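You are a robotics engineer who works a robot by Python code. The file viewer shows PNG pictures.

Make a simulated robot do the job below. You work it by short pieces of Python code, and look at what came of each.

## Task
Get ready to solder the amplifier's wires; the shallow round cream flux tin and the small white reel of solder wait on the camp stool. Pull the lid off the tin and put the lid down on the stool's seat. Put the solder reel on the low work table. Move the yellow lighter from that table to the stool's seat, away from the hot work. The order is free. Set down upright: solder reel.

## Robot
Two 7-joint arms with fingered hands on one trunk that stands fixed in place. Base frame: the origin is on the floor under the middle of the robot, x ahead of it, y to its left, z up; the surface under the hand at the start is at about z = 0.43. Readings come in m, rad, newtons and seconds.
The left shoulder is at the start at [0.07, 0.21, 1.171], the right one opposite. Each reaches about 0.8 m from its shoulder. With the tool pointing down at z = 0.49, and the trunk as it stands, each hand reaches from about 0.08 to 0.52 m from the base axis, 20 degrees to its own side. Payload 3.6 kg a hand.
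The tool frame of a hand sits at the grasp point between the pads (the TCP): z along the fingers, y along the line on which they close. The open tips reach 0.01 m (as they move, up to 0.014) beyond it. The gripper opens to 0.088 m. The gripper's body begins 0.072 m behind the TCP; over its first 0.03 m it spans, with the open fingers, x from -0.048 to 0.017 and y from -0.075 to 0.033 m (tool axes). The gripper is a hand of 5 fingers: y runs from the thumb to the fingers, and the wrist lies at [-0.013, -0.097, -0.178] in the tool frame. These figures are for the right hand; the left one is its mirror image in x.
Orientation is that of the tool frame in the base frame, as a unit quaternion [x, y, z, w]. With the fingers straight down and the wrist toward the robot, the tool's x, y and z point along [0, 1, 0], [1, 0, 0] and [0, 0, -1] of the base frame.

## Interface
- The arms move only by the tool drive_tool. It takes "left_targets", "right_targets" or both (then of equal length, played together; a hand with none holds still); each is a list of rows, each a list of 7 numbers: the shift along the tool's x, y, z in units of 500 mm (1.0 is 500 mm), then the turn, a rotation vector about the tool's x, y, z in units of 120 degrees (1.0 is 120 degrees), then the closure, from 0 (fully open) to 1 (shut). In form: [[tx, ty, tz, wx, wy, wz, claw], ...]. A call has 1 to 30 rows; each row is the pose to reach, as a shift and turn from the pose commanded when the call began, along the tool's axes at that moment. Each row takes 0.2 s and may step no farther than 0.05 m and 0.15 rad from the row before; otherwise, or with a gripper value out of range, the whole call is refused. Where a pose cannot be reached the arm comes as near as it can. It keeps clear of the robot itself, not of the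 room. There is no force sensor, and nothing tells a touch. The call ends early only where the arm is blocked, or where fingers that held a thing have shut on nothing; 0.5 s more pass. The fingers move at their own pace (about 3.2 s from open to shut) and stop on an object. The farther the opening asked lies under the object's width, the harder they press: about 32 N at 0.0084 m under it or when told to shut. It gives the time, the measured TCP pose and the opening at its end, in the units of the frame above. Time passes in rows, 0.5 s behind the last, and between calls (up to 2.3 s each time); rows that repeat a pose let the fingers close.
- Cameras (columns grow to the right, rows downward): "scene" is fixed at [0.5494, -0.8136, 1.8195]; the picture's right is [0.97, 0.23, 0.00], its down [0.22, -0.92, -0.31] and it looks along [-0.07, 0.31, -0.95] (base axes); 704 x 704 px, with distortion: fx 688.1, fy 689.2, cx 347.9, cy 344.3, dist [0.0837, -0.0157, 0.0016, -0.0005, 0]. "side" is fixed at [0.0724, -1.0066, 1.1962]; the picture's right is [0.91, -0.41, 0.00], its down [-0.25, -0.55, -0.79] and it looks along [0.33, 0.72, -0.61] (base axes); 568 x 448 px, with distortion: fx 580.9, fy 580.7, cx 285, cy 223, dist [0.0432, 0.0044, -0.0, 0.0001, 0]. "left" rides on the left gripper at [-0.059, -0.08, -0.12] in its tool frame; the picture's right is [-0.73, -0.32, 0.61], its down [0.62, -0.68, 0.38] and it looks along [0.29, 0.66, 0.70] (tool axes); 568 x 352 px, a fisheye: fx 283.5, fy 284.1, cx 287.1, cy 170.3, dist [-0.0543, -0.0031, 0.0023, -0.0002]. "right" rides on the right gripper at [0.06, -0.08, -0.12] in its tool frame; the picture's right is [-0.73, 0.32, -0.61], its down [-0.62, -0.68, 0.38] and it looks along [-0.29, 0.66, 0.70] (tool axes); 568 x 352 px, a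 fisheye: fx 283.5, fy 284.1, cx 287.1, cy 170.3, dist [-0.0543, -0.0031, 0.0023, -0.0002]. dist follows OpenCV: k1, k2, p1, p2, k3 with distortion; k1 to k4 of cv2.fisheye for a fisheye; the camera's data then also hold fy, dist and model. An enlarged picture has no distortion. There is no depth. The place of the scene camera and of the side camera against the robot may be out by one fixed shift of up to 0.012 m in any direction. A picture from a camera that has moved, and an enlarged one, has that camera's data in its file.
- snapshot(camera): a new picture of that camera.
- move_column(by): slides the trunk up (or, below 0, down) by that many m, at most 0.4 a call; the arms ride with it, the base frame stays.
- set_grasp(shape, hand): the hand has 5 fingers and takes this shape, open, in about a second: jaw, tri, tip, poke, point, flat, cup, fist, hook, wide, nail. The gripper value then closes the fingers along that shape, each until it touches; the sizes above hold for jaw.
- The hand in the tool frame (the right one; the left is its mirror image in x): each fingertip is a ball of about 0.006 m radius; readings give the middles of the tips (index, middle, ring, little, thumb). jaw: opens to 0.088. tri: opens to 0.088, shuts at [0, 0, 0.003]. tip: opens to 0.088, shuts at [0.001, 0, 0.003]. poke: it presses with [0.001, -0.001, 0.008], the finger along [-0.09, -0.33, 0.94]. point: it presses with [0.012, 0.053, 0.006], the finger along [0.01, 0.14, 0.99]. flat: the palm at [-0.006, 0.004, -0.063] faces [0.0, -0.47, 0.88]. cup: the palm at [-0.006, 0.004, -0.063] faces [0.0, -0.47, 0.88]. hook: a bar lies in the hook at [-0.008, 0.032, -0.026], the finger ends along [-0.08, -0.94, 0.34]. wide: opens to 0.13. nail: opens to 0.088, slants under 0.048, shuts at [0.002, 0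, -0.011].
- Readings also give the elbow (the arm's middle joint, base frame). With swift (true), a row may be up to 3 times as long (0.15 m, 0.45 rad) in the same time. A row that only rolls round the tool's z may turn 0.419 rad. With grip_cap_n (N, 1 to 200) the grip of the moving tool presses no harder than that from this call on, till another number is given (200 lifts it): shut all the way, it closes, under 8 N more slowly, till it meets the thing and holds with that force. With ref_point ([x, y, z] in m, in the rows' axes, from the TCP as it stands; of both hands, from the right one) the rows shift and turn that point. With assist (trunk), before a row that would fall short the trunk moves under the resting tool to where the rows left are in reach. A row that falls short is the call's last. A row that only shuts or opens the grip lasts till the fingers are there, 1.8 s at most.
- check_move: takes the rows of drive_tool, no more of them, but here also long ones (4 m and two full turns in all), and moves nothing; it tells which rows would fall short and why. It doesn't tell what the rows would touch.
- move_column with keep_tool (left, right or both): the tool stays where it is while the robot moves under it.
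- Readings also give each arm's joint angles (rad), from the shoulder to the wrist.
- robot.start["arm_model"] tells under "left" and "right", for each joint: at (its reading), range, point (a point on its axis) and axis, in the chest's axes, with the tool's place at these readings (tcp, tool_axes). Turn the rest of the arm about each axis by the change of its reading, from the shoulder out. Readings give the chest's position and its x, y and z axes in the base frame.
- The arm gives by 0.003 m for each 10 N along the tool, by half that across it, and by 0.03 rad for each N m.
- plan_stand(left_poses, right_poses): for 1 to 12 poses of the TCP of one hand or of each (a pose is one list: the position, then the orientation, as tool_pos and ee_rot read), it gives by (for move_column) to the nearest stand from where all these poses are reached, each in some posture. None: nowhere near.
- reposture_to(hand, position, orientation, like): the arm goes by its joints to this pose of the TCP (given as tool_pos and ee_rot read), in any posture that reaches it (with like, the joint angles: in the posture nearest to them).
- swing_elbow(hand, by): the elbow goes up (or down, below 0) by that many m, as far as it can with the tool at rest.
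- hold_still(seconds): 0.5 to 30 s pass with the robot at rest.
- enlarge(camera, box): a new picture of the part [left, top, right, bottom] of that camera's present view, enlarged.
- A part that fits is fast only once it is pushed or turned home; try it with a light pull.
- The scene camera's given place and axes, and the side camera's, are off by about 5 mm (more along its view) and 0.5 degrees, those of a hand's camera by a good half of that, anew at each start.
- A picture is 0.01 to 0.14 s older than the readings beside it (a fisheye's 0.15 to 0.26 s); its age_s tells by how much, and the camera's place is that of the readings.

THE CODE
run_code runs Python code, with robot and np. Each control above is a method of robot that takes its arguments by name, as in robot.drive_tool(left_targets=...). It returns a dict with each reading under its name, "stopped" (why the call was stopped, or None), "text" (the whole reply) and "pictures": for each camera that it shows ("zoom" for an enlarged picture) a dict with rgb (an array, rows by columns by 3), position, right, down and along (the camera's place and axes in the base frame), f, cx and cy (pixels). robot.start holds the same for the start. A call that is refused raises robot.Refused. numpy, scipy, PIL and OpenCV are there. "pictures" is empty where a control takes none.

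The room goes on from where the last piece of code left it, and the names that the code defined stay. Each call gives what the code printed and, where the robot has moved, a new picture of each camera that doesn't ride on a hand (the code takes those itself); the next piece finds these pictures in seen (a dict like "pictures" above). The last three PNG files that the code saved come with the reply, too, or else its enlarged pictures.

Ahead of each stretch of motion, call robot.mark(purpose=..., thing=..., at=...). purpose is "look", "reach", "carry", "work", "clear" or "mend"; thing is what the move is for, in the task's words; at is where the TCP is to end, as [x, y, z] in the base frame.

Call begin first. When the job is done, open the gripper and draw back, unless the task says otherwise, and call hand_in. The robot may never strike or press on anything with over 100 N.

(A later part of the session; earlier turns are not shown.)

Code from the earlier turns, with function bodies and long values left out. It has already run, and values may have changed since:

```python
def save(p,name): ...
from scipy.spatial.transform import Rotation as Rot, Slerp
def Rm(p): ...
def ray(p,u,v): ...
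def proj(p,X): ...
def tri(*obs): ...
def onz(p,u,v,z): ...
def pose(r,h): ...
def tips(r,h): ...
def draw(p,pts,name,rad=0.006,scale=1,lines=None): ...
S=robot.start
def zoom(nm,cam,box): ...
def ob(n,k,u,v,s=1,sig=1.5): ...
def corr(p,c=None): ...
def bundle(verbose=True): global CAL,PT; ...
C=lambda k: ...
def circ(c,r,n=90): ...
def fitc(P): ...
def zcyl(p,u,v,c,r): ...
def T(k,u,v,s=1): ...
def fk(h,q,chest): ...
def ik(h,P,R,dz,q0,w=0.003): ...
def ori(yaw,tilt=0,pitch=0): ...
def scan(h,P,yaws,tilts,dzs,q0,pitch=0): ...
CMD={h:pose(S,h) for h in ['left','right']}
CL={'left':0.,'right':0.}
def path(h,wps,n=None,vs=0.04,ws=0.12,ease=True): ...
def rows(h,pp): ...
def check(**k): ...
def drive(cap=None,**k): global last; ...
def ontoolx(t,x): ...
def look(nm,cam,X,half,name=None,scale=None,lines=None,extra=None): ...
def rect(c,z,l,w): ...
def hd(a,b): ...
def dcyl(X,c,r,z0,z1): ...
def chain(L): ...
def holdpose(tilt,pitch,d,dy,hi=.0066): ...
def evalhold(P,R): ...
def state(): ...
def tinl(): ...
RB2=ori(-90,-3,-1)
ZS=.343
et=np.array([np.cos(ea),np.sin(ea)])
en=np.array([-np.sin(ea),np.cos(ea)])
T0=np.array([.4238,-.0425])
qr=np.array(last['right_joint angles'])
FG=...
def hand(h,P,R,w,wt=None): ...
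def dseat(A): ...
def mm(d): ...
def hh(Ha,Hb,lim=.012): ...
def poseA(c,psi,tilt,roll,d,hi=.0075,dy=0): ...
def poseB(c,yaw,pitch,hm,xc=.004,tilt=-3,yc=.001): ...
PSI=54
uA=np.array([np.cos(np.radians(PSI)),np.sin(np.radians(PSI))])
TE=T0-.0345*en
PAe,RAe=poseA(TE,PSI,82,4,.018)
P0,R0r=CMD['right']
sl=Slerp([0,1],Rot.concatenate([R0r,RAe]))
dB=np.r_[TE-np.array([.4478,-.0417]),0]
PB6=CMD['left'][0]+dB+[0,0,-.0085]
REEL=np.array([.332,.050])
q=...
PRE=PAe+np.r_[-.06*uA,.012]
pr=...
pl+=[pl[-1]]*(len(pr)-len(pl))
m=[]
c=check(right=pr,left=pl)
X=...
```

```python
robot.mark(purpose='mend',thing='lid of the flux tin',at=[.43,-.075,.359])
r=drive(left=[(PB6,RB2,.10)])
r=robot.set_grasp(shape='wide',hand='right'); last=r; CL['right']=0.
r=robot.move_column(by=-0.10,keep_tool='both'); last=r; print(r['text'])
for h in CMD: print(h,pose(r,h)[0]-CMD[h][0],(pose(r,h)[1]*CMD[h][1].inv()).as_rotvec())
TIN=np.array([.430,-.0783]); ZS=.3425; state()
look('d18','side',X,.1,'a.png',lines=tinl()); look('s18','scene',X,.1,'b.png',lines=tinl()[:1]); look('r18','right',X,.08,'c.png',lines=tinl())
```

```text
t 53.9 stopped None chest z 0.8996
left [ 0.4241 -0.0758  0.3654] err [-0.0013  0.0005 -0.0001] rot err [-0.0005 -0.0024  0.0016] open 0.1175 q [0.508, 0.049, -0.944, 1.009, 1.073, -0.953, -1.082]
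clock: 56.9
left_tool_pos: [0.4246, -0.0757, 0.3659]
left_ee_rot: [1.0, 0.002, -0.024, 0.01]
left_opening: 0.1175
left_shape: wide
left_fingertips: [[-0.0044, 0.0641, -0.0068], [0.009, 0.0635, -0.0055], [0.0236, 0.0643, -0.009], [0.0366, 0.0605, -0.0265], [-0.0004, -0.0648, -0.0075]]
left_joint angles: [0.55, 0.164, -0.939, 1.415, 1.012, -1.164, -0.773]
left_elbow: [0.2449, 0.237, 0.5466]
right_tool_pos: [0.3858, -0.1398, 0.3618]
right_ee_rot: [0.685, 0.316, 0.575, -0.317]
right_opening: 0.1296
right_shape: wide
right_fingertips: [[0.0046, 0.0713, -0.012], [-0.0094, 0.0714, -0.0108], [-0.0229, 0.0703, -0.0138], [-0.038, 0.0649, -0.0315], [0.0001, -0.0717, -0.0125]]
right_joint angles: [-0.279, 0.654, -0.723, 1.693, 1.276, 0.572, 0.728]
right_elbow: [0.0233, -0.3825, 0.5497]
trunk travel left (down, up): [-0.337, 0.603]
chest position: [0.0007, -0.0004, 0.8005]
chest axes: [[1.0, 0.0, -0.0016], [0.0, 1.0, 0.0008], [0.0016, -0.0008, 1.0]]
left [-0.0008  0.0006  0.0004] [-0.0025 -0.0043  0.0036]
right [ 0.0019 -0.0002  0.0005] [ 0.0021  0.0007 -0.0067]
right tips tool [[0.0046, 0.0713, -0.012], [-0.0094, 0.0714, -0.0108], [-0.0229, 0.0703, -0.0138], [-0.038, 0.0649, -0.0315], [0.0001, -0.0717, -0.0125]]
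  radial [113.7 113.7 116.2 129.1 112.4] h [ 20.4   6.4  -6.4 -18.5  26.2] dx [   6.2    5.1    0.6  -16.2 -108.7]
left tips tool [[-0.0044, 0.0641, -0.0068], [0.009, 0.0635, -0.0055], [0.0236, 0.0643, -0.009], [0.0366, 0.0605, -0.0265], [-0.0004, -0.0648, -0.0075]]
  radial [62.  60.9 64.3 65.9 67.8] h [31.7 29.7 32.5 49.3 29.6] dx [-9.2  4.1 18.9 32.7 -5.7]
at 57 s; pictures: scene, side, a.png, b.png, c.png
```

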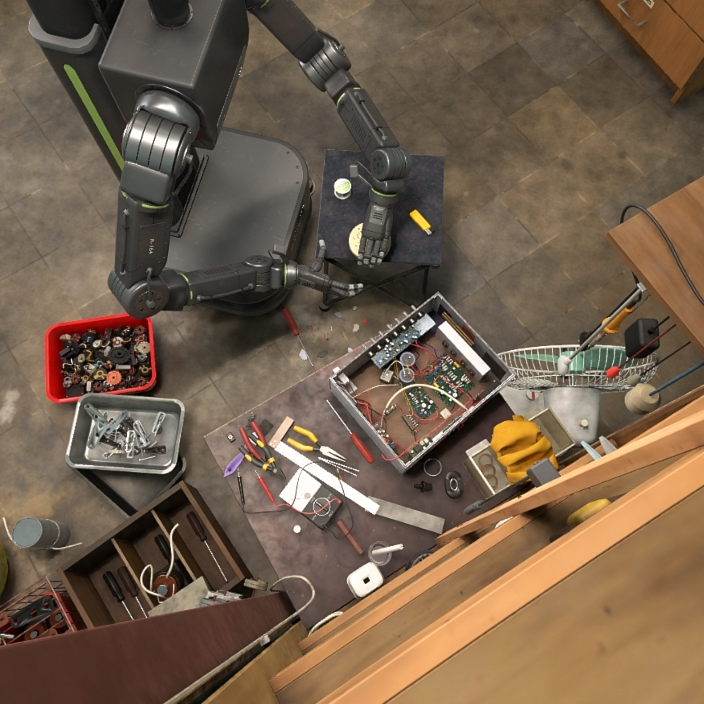

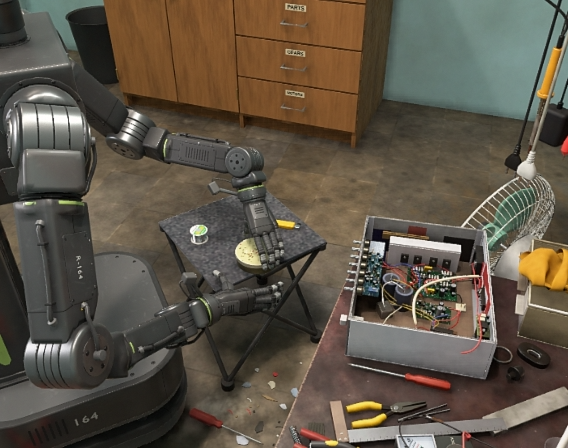

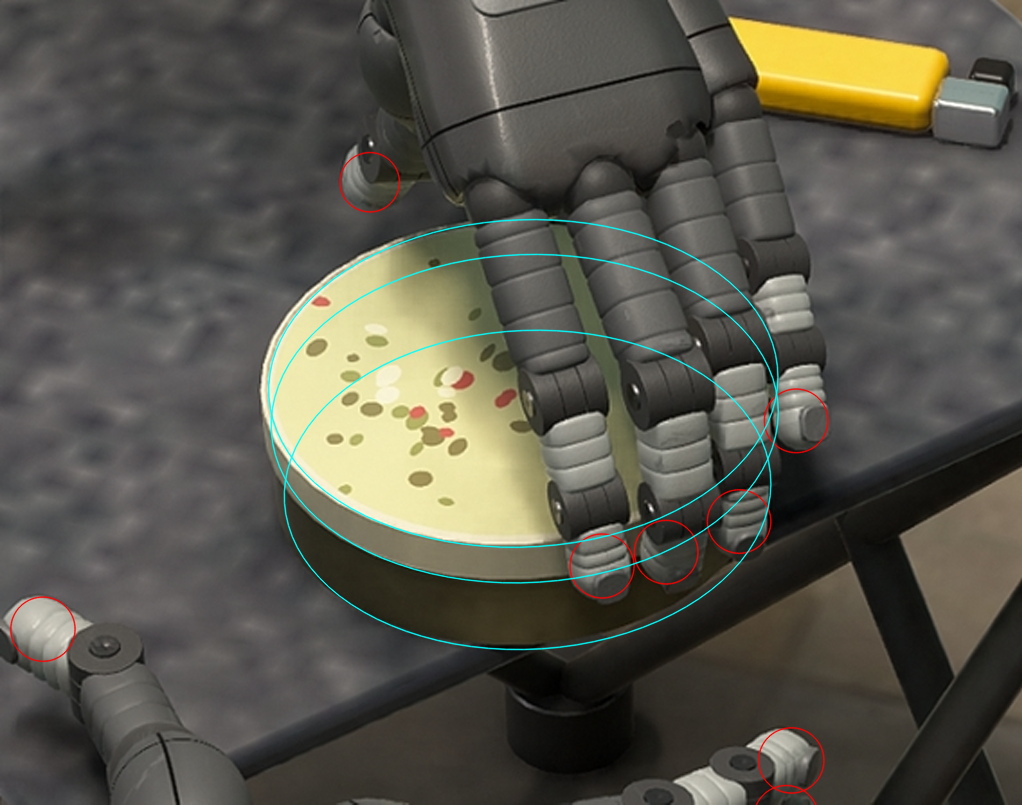

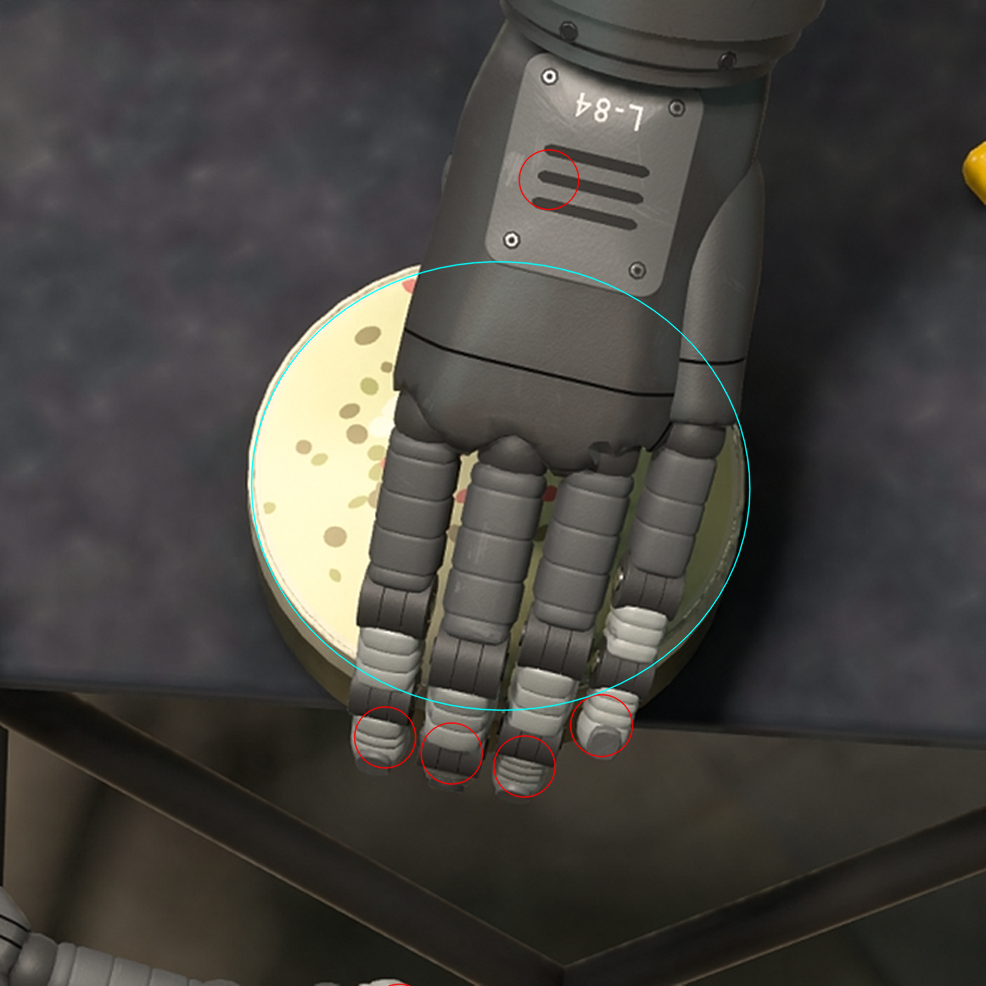

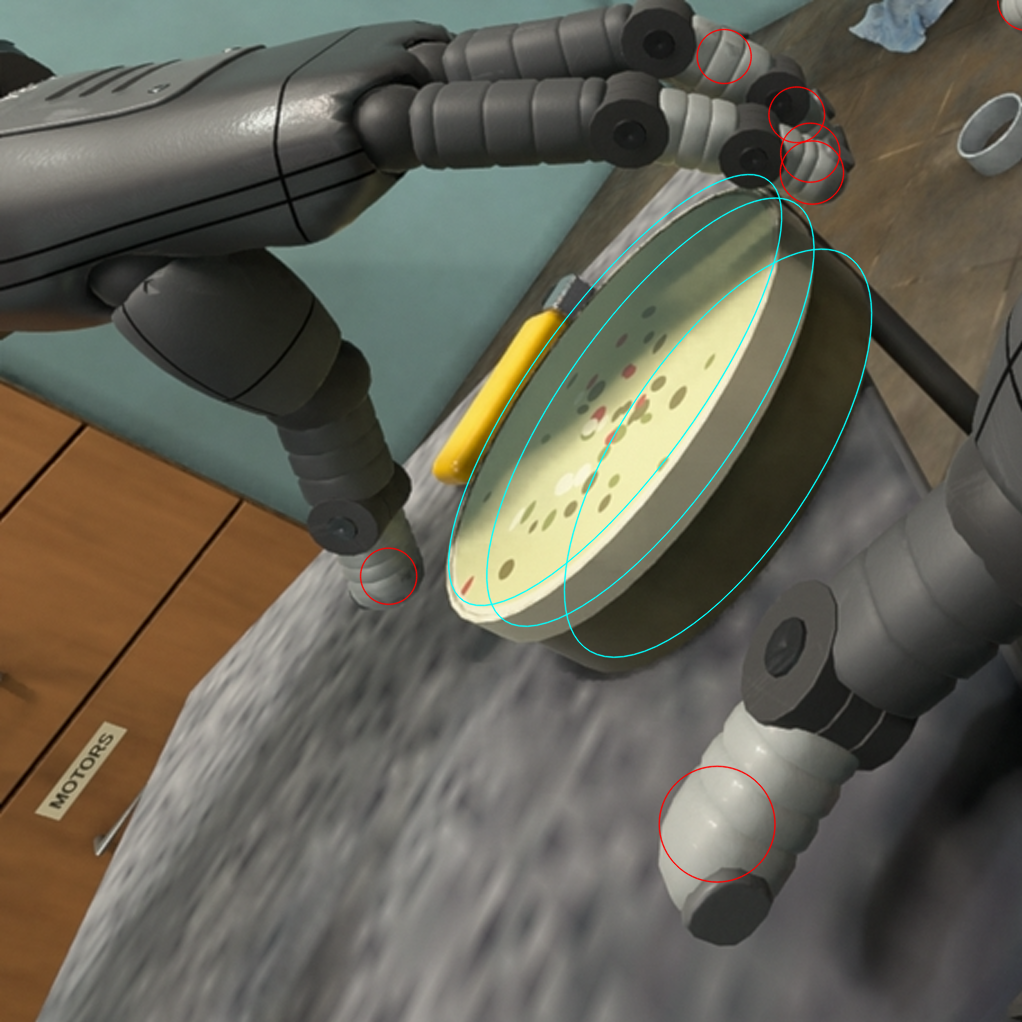

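```python
TIN=np.array([.4290,-.0778])
PB7,RB7=poseB(TIN,PSI-180-9,2,.0145,xc=.004,yc=.002); print(PB7)
pl=path('left',[(PB7+[0,0,.004],ori(-127,-3,1.5),.10),(PB7,RB7,.11)],n=9)
print(max((b[1]*a[1].inv()).magnitude() for a,b in zip(pl,pl[1:])))
c=check(left=pl)
if 'every row is in reach' in c['text']:
    robot.mark(purpose='mend',thing='lid of the flux tin',at=PB7.tolist())
    r=drive(left=pl); state()
    if np.linalg.norm(pose(r,'left')[0]-PB7)<.003:
        r=drive(cap=10,left=[(PB7,RB7,.36)]); state()
    look('d19','side',X,.085,'a.png',lines=tinl()[2:]); look('s19','scene',X,.1,'b.png',lines=tinl()[:1]); look('r19','right',X,.07,'c.png')
```

```text
[ 0.4276 -0.0736  0.3613]
0.10673255521873201
every row is in reach
left fingertips at the last pose, as now bent (base frame): [[0.379, -0.116, 0.366], [0.389, -0.126, 0.364], [0.399, -0.136, 0.366], [0.411, -0.144, 0.384], [0.473, -0.028, 0.371]]
t 59.0 stopped None chest z 0.8018
left [ 0.4262 -0.0751  0.3602] err [-0.0014 -0.0015 -0.0011] rot err [-0.0053  0.0031  0.0061] open 0.1175 q [1.009, 0.028, -1.518, 0.946, 1.73, -1.26, -1.559]
right tips tool [[0.0046, 0.0713, -0.012], [-0.0094, 0.0714, -0.0108], [-0.0229, 0.0703, -0.0138], [-0.038, 0.0649, -0.0315], [0.0001, -0.0717, -0.0125]]
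  radial [114.2 114.2 116.7 129.5 111.6] h [ 19.9   5.9  -6.9 -19.   25.7] dx [   7.1    6.     1.5  -15.3 -107.8]
left tips tool [[-0.0054, 0.0626, -0.0072], [0.009, 0.0635, -0.0055], [0.0236, 0.0643, -0.009], [0.0366, 0.0605, -0.0265], [-0.0004, -0.0641, -0.006]]
  radial [63.5 63.9 67.6 70.  64. ] h [23.4 20.9 23.6 40.6 25.6] dx [-50.6 -41.  -31.1 -19.   42.1]
t 60.4 stopped None chest z 0.8018
left [ 0.4271 -0.074   0.3619] err [-0.0005 -0.0004  0.0006] rot err [-0.0043  0.0004  0.0086] open 0.0938 q [1.011, 0.03, -1.52, 0.949, 1.73, -1.258, -1.555]
right tips tool [[0.0046, 0.0713, -0.012], [-0.0094, 0.0714, -0.0108], [-0.0229, 0.0703, -0.0138], [-0.038, 0.0649, -0.0315], [0.0001, -0.0717, -0.0125]]
  radial [114.  114.  116.5 129.3 111.7] h [ 19.9   5.9  -6.9 -19.   25.7] dx [   7.     5.9    1.4  -15.4 -107.9]
left tips tool [[-0.0043, 0.0542, 0.0012], [0.0103, 0.0518, 0.0021], [0.0234, 0.0487, 0.0], [0.0357, 0.047, -0.0156], [0.0002, -0.0532, 0.0006]]
  radial [53.4 50.7 51.1 56.3 54.7] h [16.7 15.2 16.7 31.7 20.5] dx [-43.  -30.9 -19.4  -9.3  35.6]
at 60 s; pictures: scene, side, a.png, b.png, c.png
```

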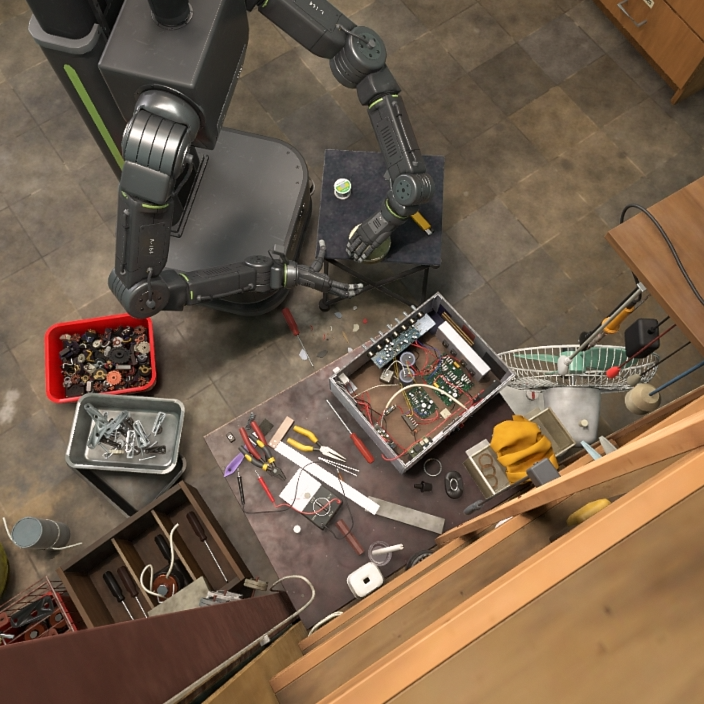

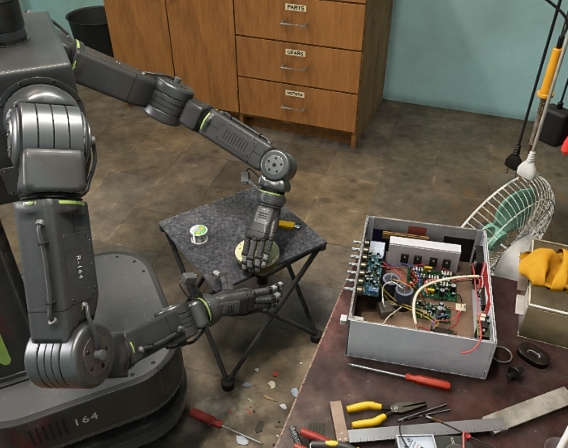

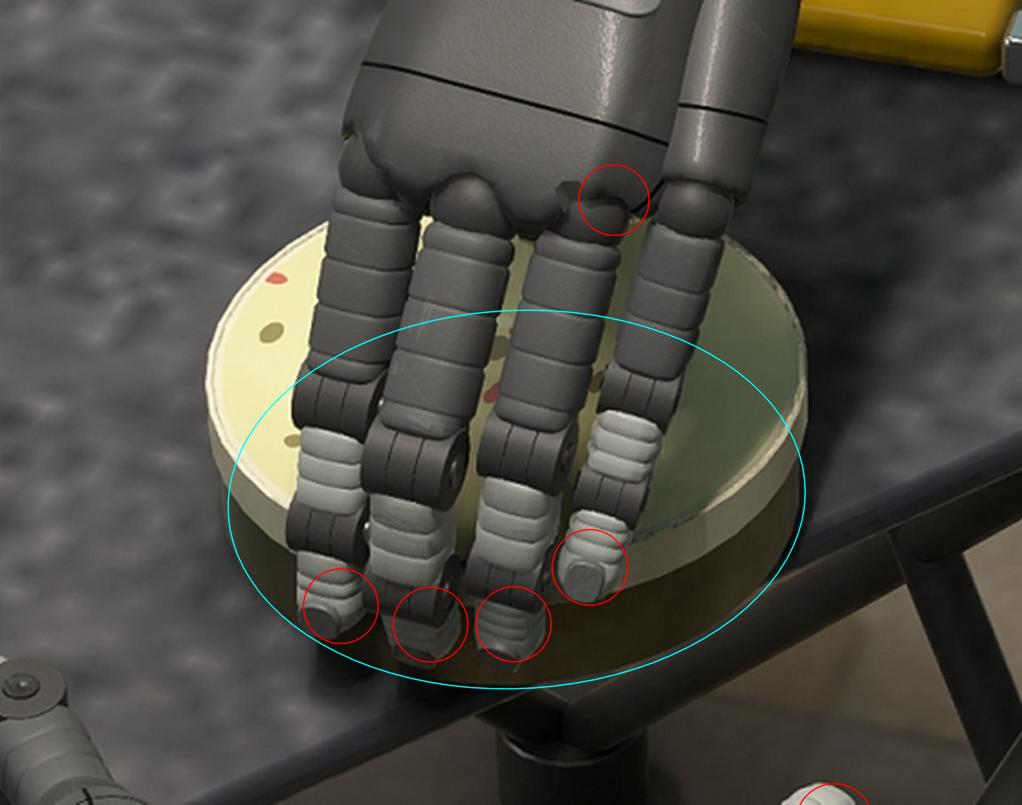

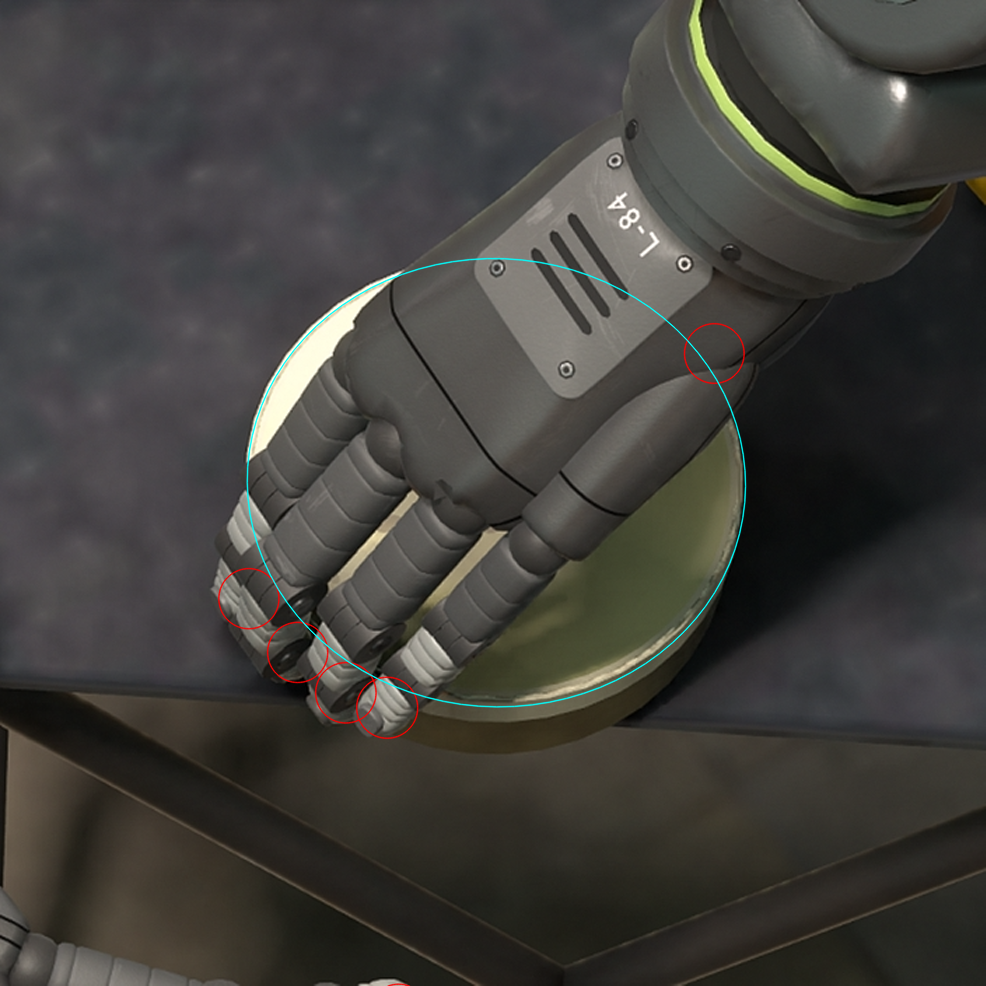

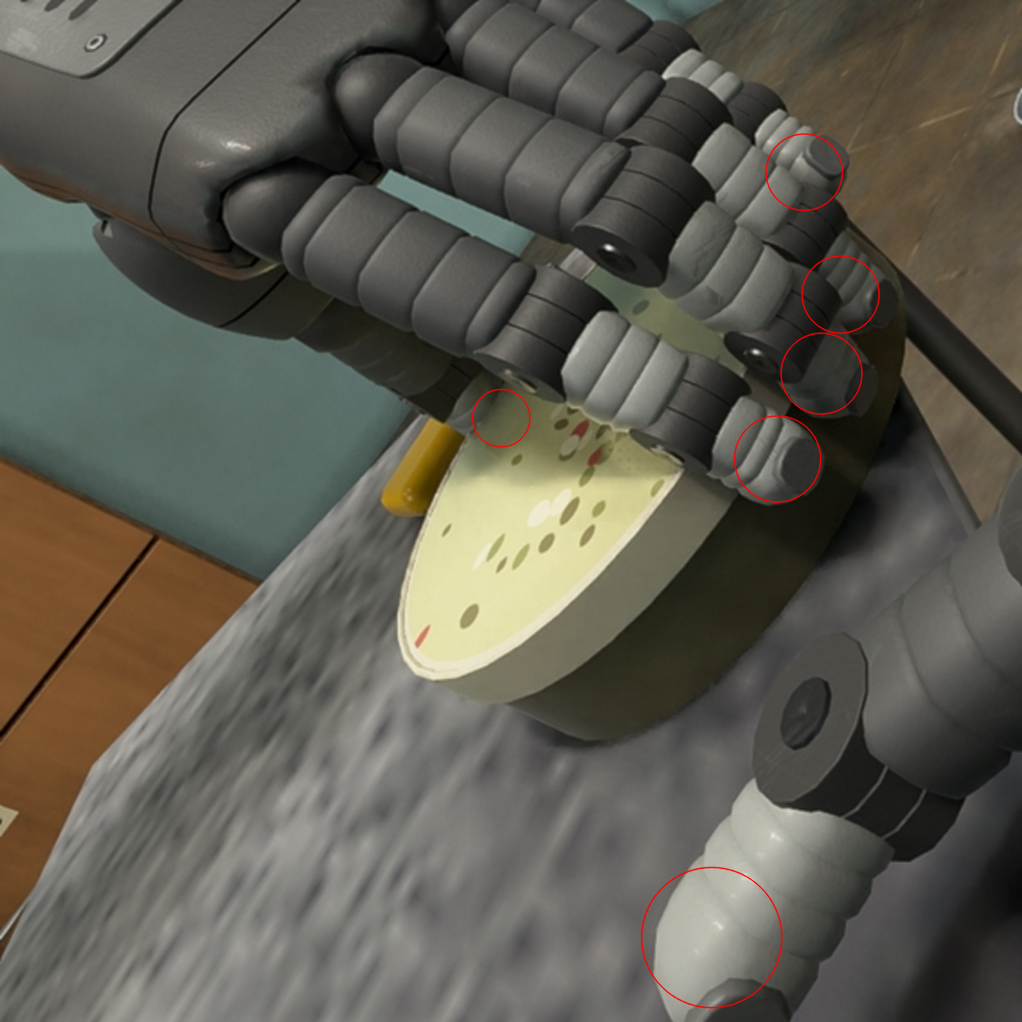

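```python
TIN=np.array([.4287,-.0775])
PAe,RAe=poseA(TIN,PSI,82,4,.0175,hi=.0075)
PAec=PAe-[.0012,0,.0003]
pr=path('right',[(PAec+np.r_[-.025*uA,.002],RAe,.12),(PAec,RAe,.16)],n=8)
HB=hand('left',*pose(last,'left'),.055)
for a in pr[2:]:
    H=hand('right',a[0],a[1],(1-a[2])*.065+.006); A=np.vstack(list(H.values())); print(round(dseat(A).min(),4),round((dcyl(A[:,:3],TIN,.0496,ZS,ZS+.0275)-A[:,3]).min(),4),hh(H,HB))
c=check(right=pr)
if 'every row is in reach' in c['text']:
    robot.mark(purpose='reach',thing='flux tin',at=PAe.tolist())
    r=drive(right=pr); state()
    X=[TIN[0]-.01,TIN[1]-.015,.355]
    look('d20','side',X,.09,'a.png'); look('s20','scene',X,.09,'b.png',lines=tinl()[:1]); look('r20','right',X,.075,'c.png')
```

```text
0.0099 0.0349 {}
0.0073 0.0264 {}
0.0058 0.0189 {}
0.0047 0.0127 {}
0.0041 0.0079 {'index/little': 10.6}
0.004 0.0056 {'index/ring': 10.4, 'index/little': 8.8}
every row is in reach
right fingertips at the last pose, as now bent (base frame): [[0.468, -0.143, 0.35], [0.467, -0.143, 0.336], [0.463, -0.147, 0.323], [0.446, -0.158, 0.311], [0.353, -0.059, 0.355]]
t 62.6 stopped None chest z 0.8018
right [ 0.4163 -0.0936  0.3484] err [-0.0009 -0.0019 -0.0001] rot err [ 0.001   0.0034 -0.0029] open 0.1083 q [-0.176, 0.492, -0.74, 1.574, 1.276, 0.513, 0.656]
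right tips tool [[0.0052, 0.06, -0.0034], [-0.0091, 0.0608, -0.0035], [-0.0235, 0.0612, -0.0052], [-0.0361, 0.056, -0.021], [0.0002, -0.06, -0.0037]]
  radial [64.2 64.8 65.7 70.4 64.7] h [  7.2  -7.  -21.  -30.9  11. ] dx [ 34.3  32.9  30.2  15.  -62.5]
left tips tool [[-0.0043, 0.0542, 0.0012], [0.0091, 0.0517, 0.0021], [0.0234, 0.0487, 0.0], [0.0357, 0.047, -0.0156], [-0.0009, -0.054, -0.0001]]
  radial [53.7 50.9 51.6 56.9 55.2] h [16.7 15.2 16.7 31.7 21.2] dx [-42.9 -31.6 -19.3  -9.2  35.5]
at 63 s; pictures: scene, side, a.png, b.png, c.png
```

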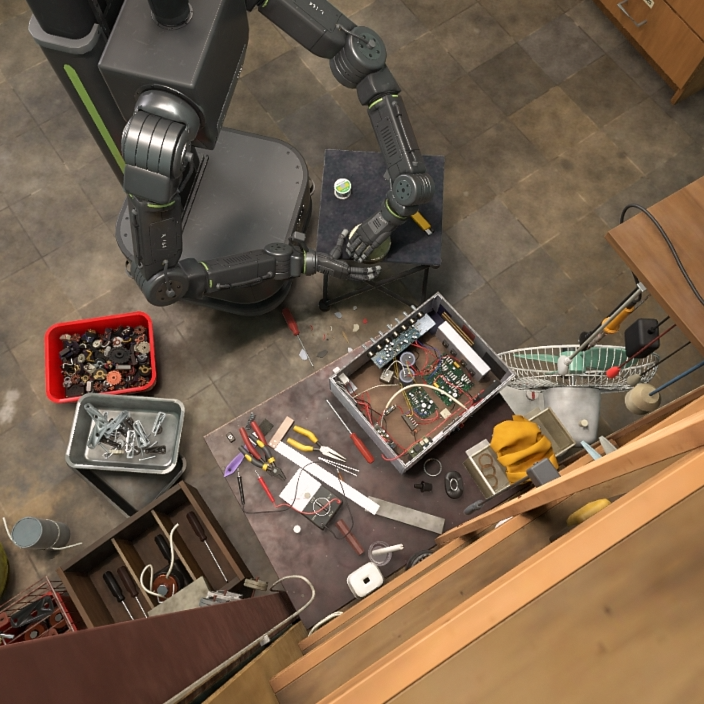

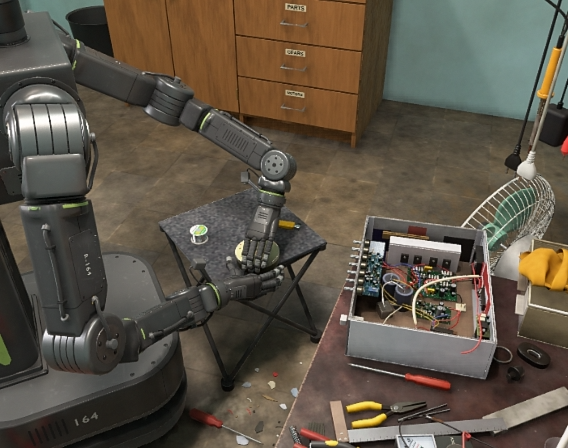

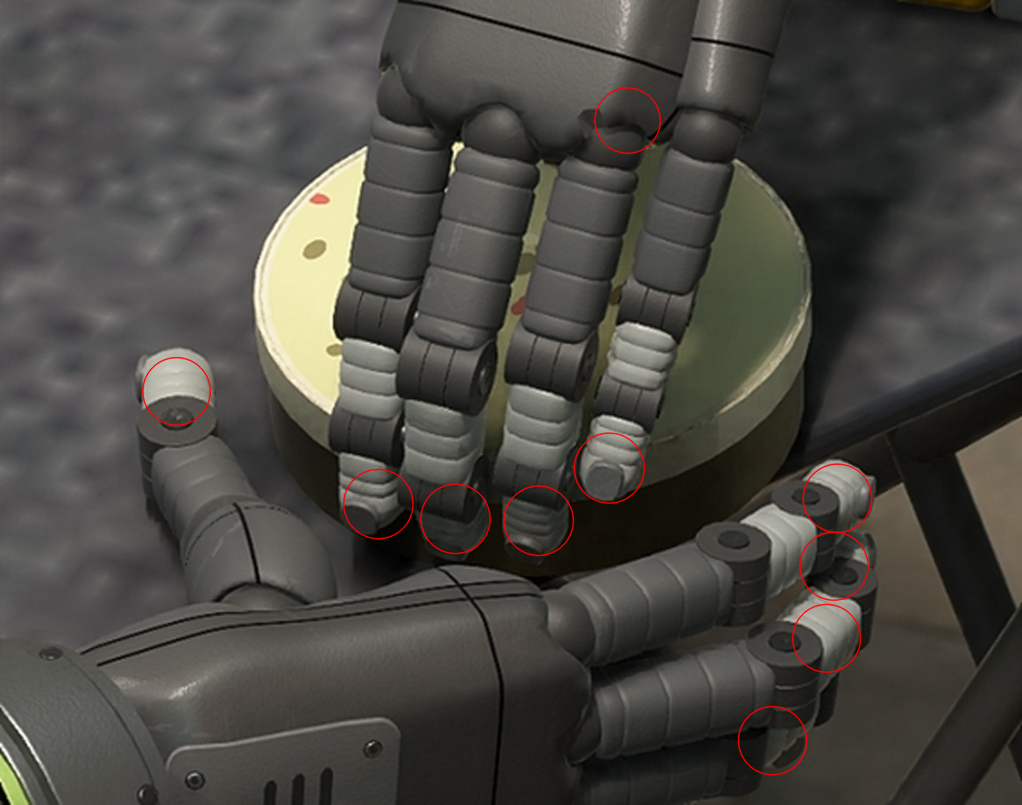

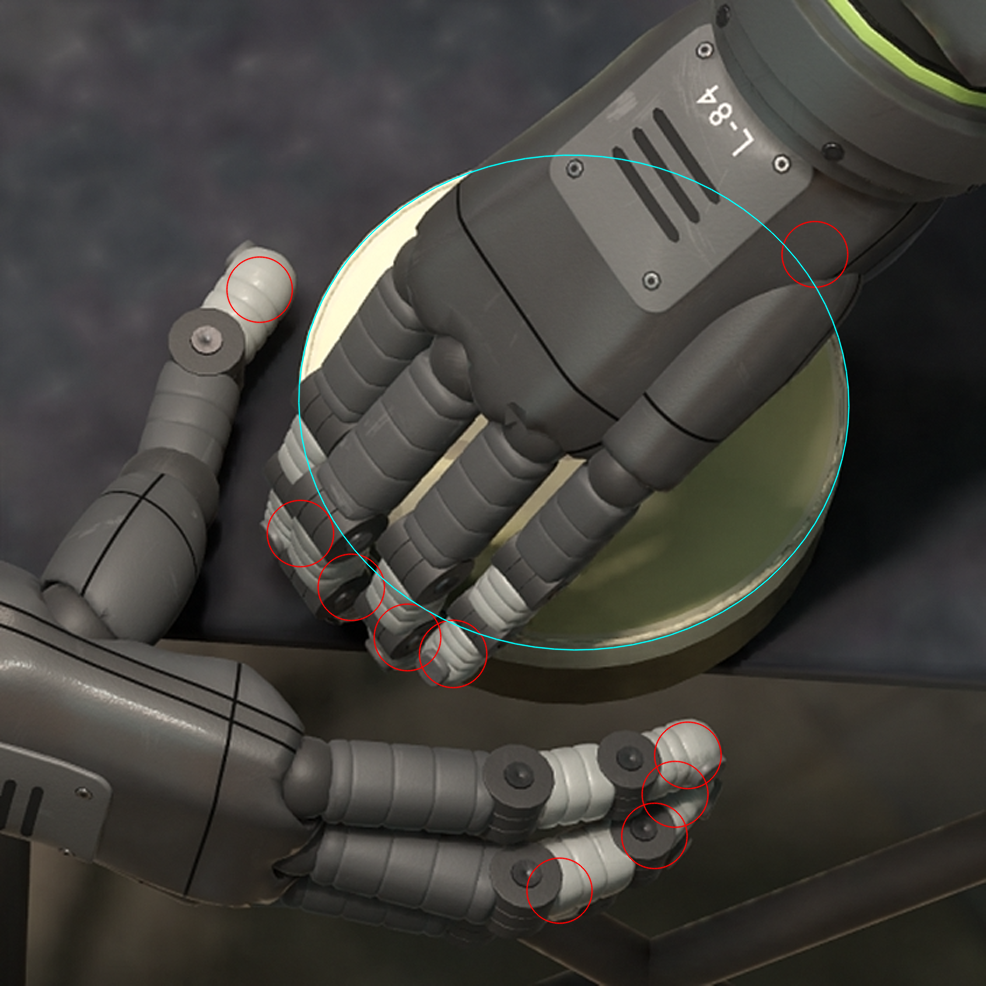

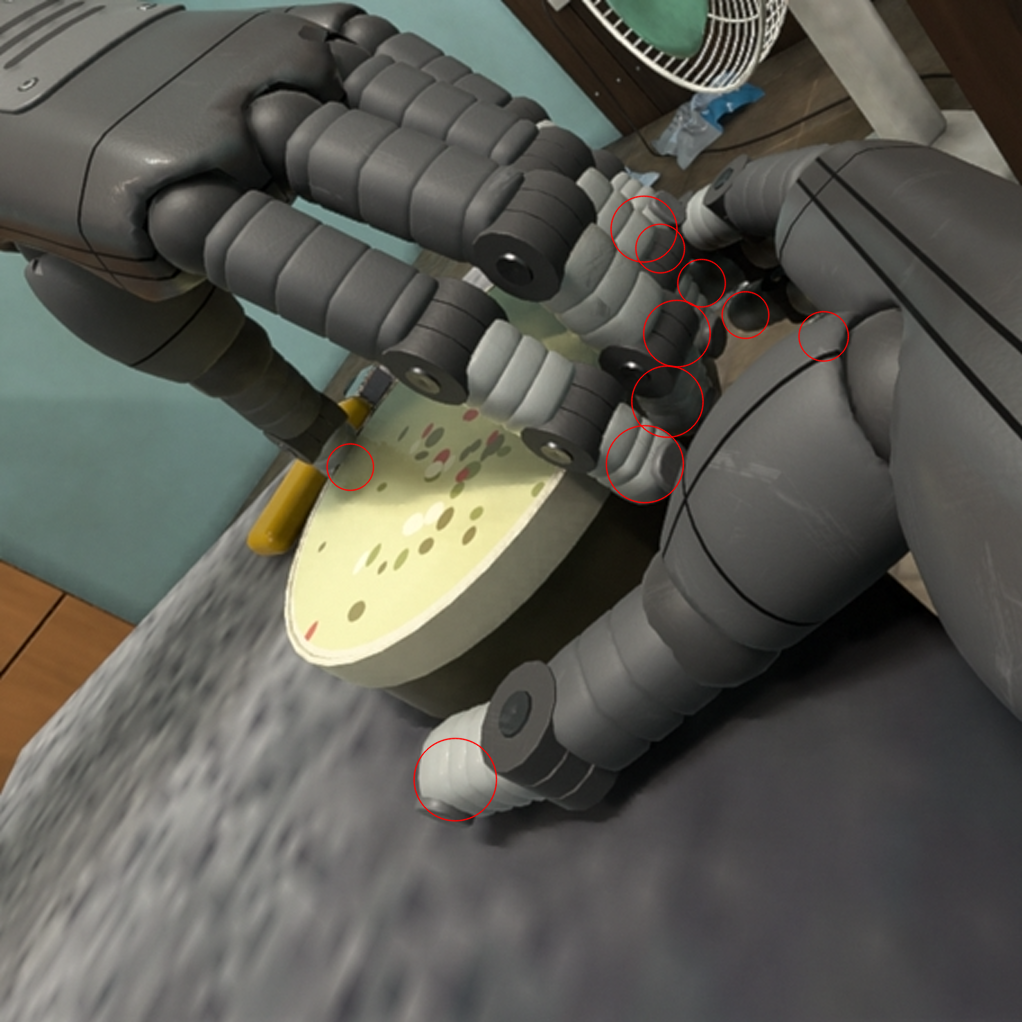

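```python
PAf=PAec+np.r_[.003*uA,0]
robot.mark(purpose='work',thing='flux tin',at=PAf.tolist())
r=drive(cap=20,right=[(PAf,RAe,.16),(PAf,RAe,.39)]); state(); print(r['left_tool_pos'],r['left_opening'])
look('d21','side',X,.09,'a.png'); look('s21','scene',X,.09,'b.png',lines=tinl()[:1]); look('r21','right',X,.075,'c.png')
```

```text
t 64.4 stopped None chest z 0.8018
right [ 0.4191 -0.092   0.3479] err [ 0.0001 -0.0028 -0.0006] rot err [-0.0035  0.0106  0.0048] open 0.0811 q [-0.175, 0.489, -0.733, 1.574, 1.285, 0.496, 0.641]
right tips tool [[0.0046, 0.0492, 0.002], [-0.0091, 0.0421, 0.0041], [-0.0232, 0.0414, 0.0001], [-0.0358, 0.0401, -0.0118], [-0.0003, -0.0471, 0.002]]
  radial [52.3 44.6 45.4 51.5 48.7] h [  5.9  -7.4 -20.6 -31.2   8.4] dx [ 31.8  25.2  20.3  10.5 -46.3]
left tips tool [[-0.005, 0.0518, -0.0002], [0.0089, 0.0511, 0.0012], [0.0217, 0.0492, 0.0003], [0.0357, 0.047, -0.0156], [0.0019, -0.0545, -0.0016]]
  radial [51.3 50.3 51.6 57.2 55.5] h [18.  15.9 16.3 31.5 22.2] dx [-41.2 -30.8 -20.3  -8.5  38.3]
[0.4274, -0.0747, 0.3616] 0.0923
at 64 s; pictures: scene, side, a.png, b.png, c.png
```

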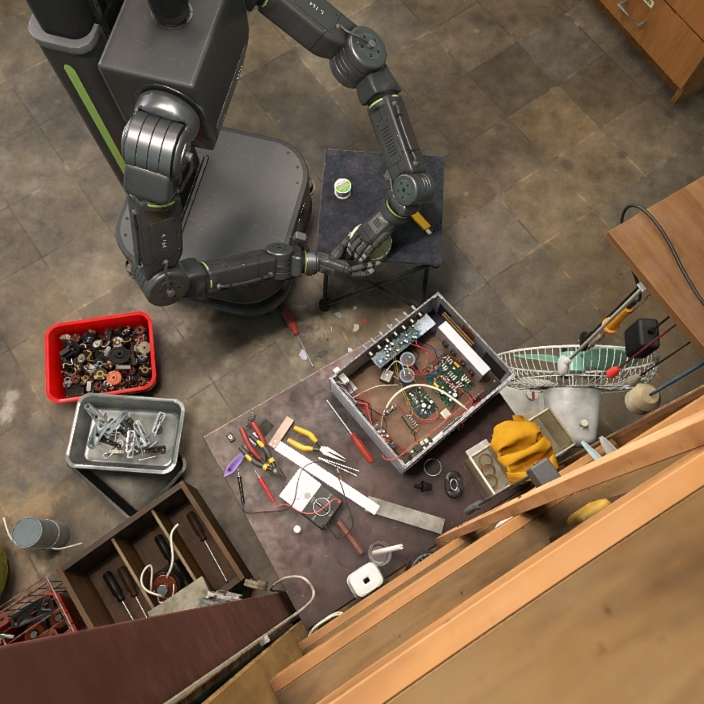

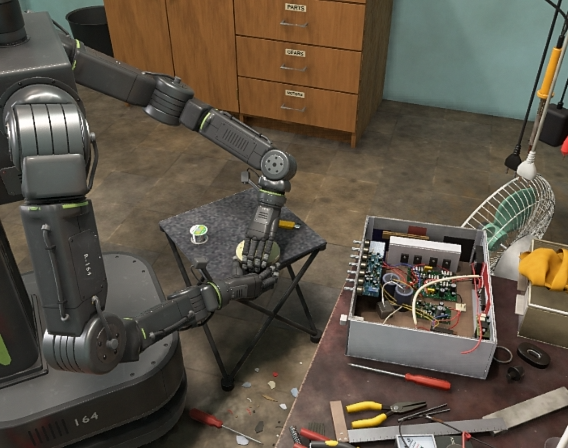

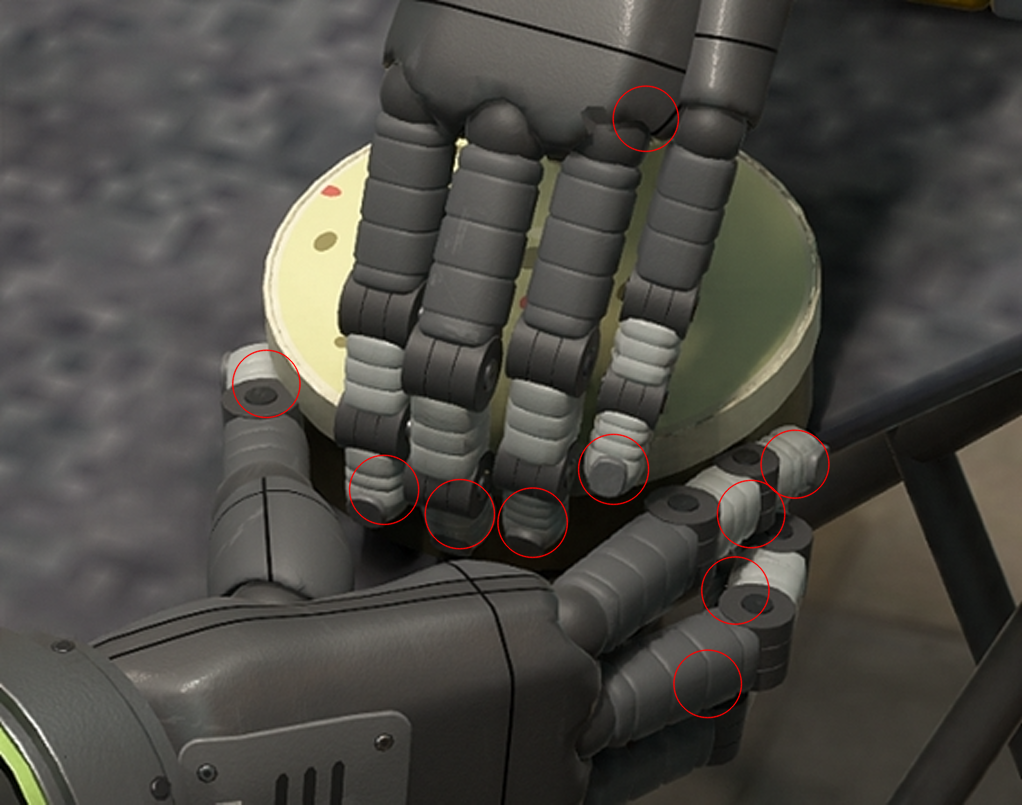

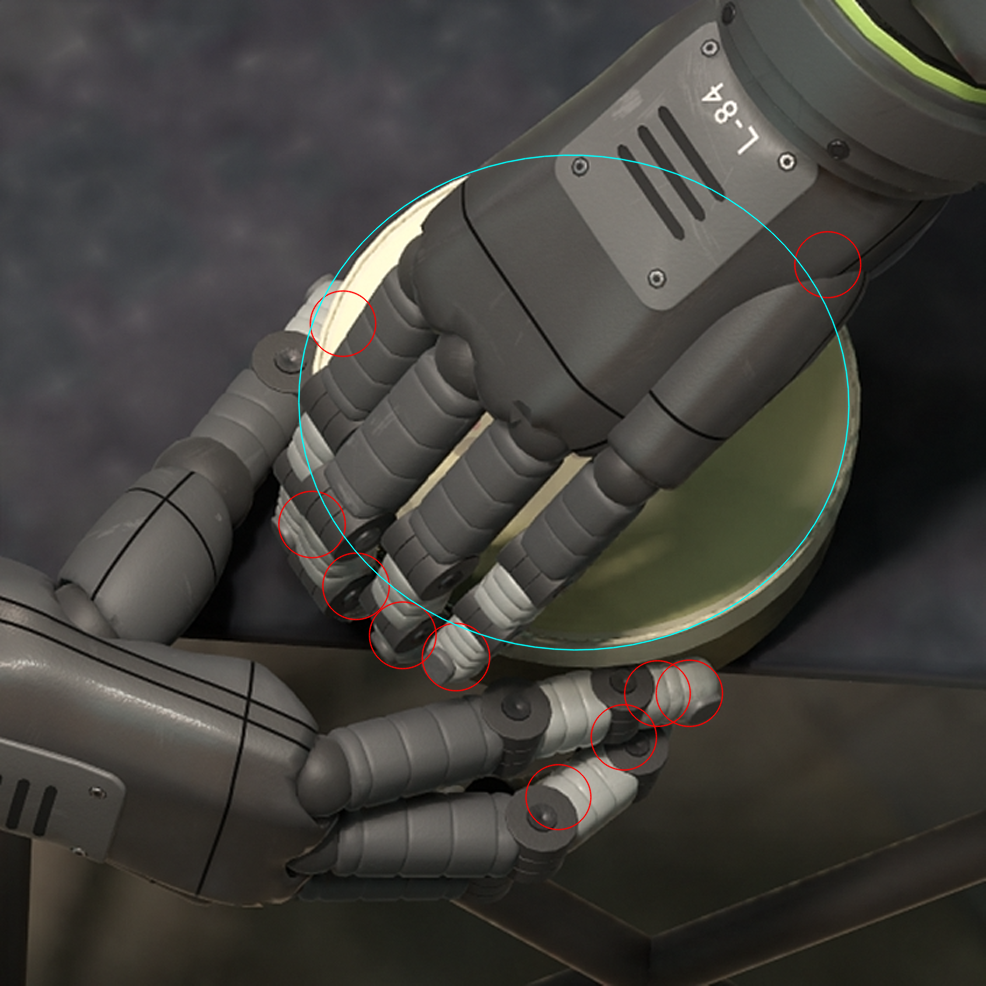

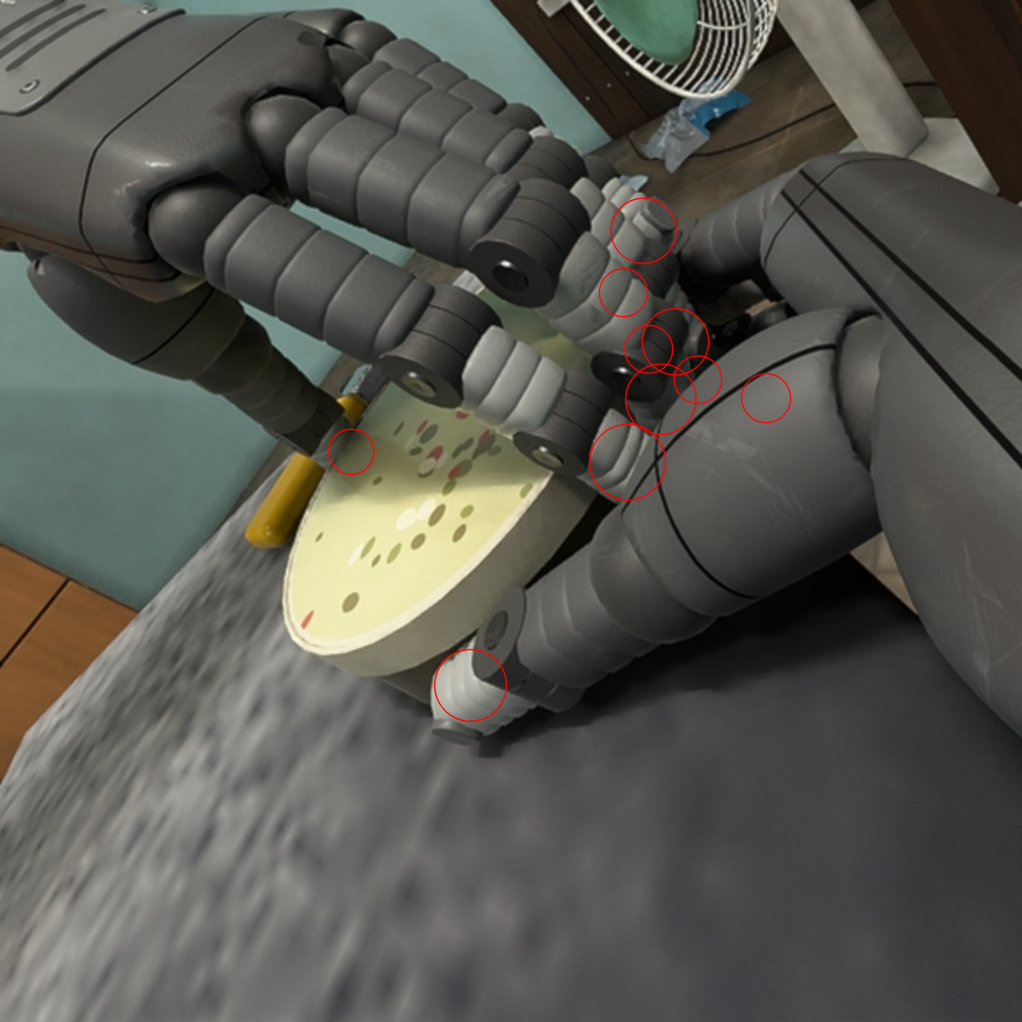

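```python
TIN=np.array([.4307,-.077])
PB8=PB7+[0,0,.009]
robot.mark(purpose='work',thing='lid of the flux tin',at=(PB7+[0,0,.03]).tolist())
r=drive(cap=17,left=path('left',[(PB8,RB7,.38)],n=4,ease=False)); state(); print(r['right_tool_pos'],r['right_opening'])
look('d22','side',X,.09,'a.png'); look('s22','scene',X,.09,'b.png',lines=tinl()[:1]); look('r22','right',X,.075,'c.png')
```

```text
t 65.7 stopped None chest z 0.802
left [ 0.427  -0.0731  0.3681] err [-0.0006  0.0005 -0.0022] rot err [ 0.0023 -0.0045  0.0084] open 0.0868 q [1.038, 0.044, -1.557, 0.986, 1.758, -1.243, -1.525]
right tips tool [[0.0059, 0.0475, 0.0031], [-0.0094, 0.0439, 0.0053], [-0.0232, 0.0414, 0.0001], [-0.0354, 0.0417, -0.013], [0.0006, -0.0492, 0.0025]]
  radial [48.7 44.2 43.9 52.2 52.5] h [  7.8  -7.4 -20.1 -30.3   9.6] dx [ 29.3  25.5  18.5   9.5 -49.5]
left tips tool [[-0.0052, 0.0499, 0.0007], [0.0103, 0.0507, 0.003], [0.0239, 0.0481, 0.001], [0.0357, 0.047, -0.0156], [0.0002, -0.0536, 0.0001]]
  radial [50.8 50.6 51.2 56.6 54. ] h [23.2 20.1 21.5 37.5 27.6] dx [-42.4 -32.  -20.4 -11.1  34.1]
[0.4192, -0.0907, 0.3483] 0.0848
at 66 s; pictures: scene, side, a.png, b.png, c.png
```

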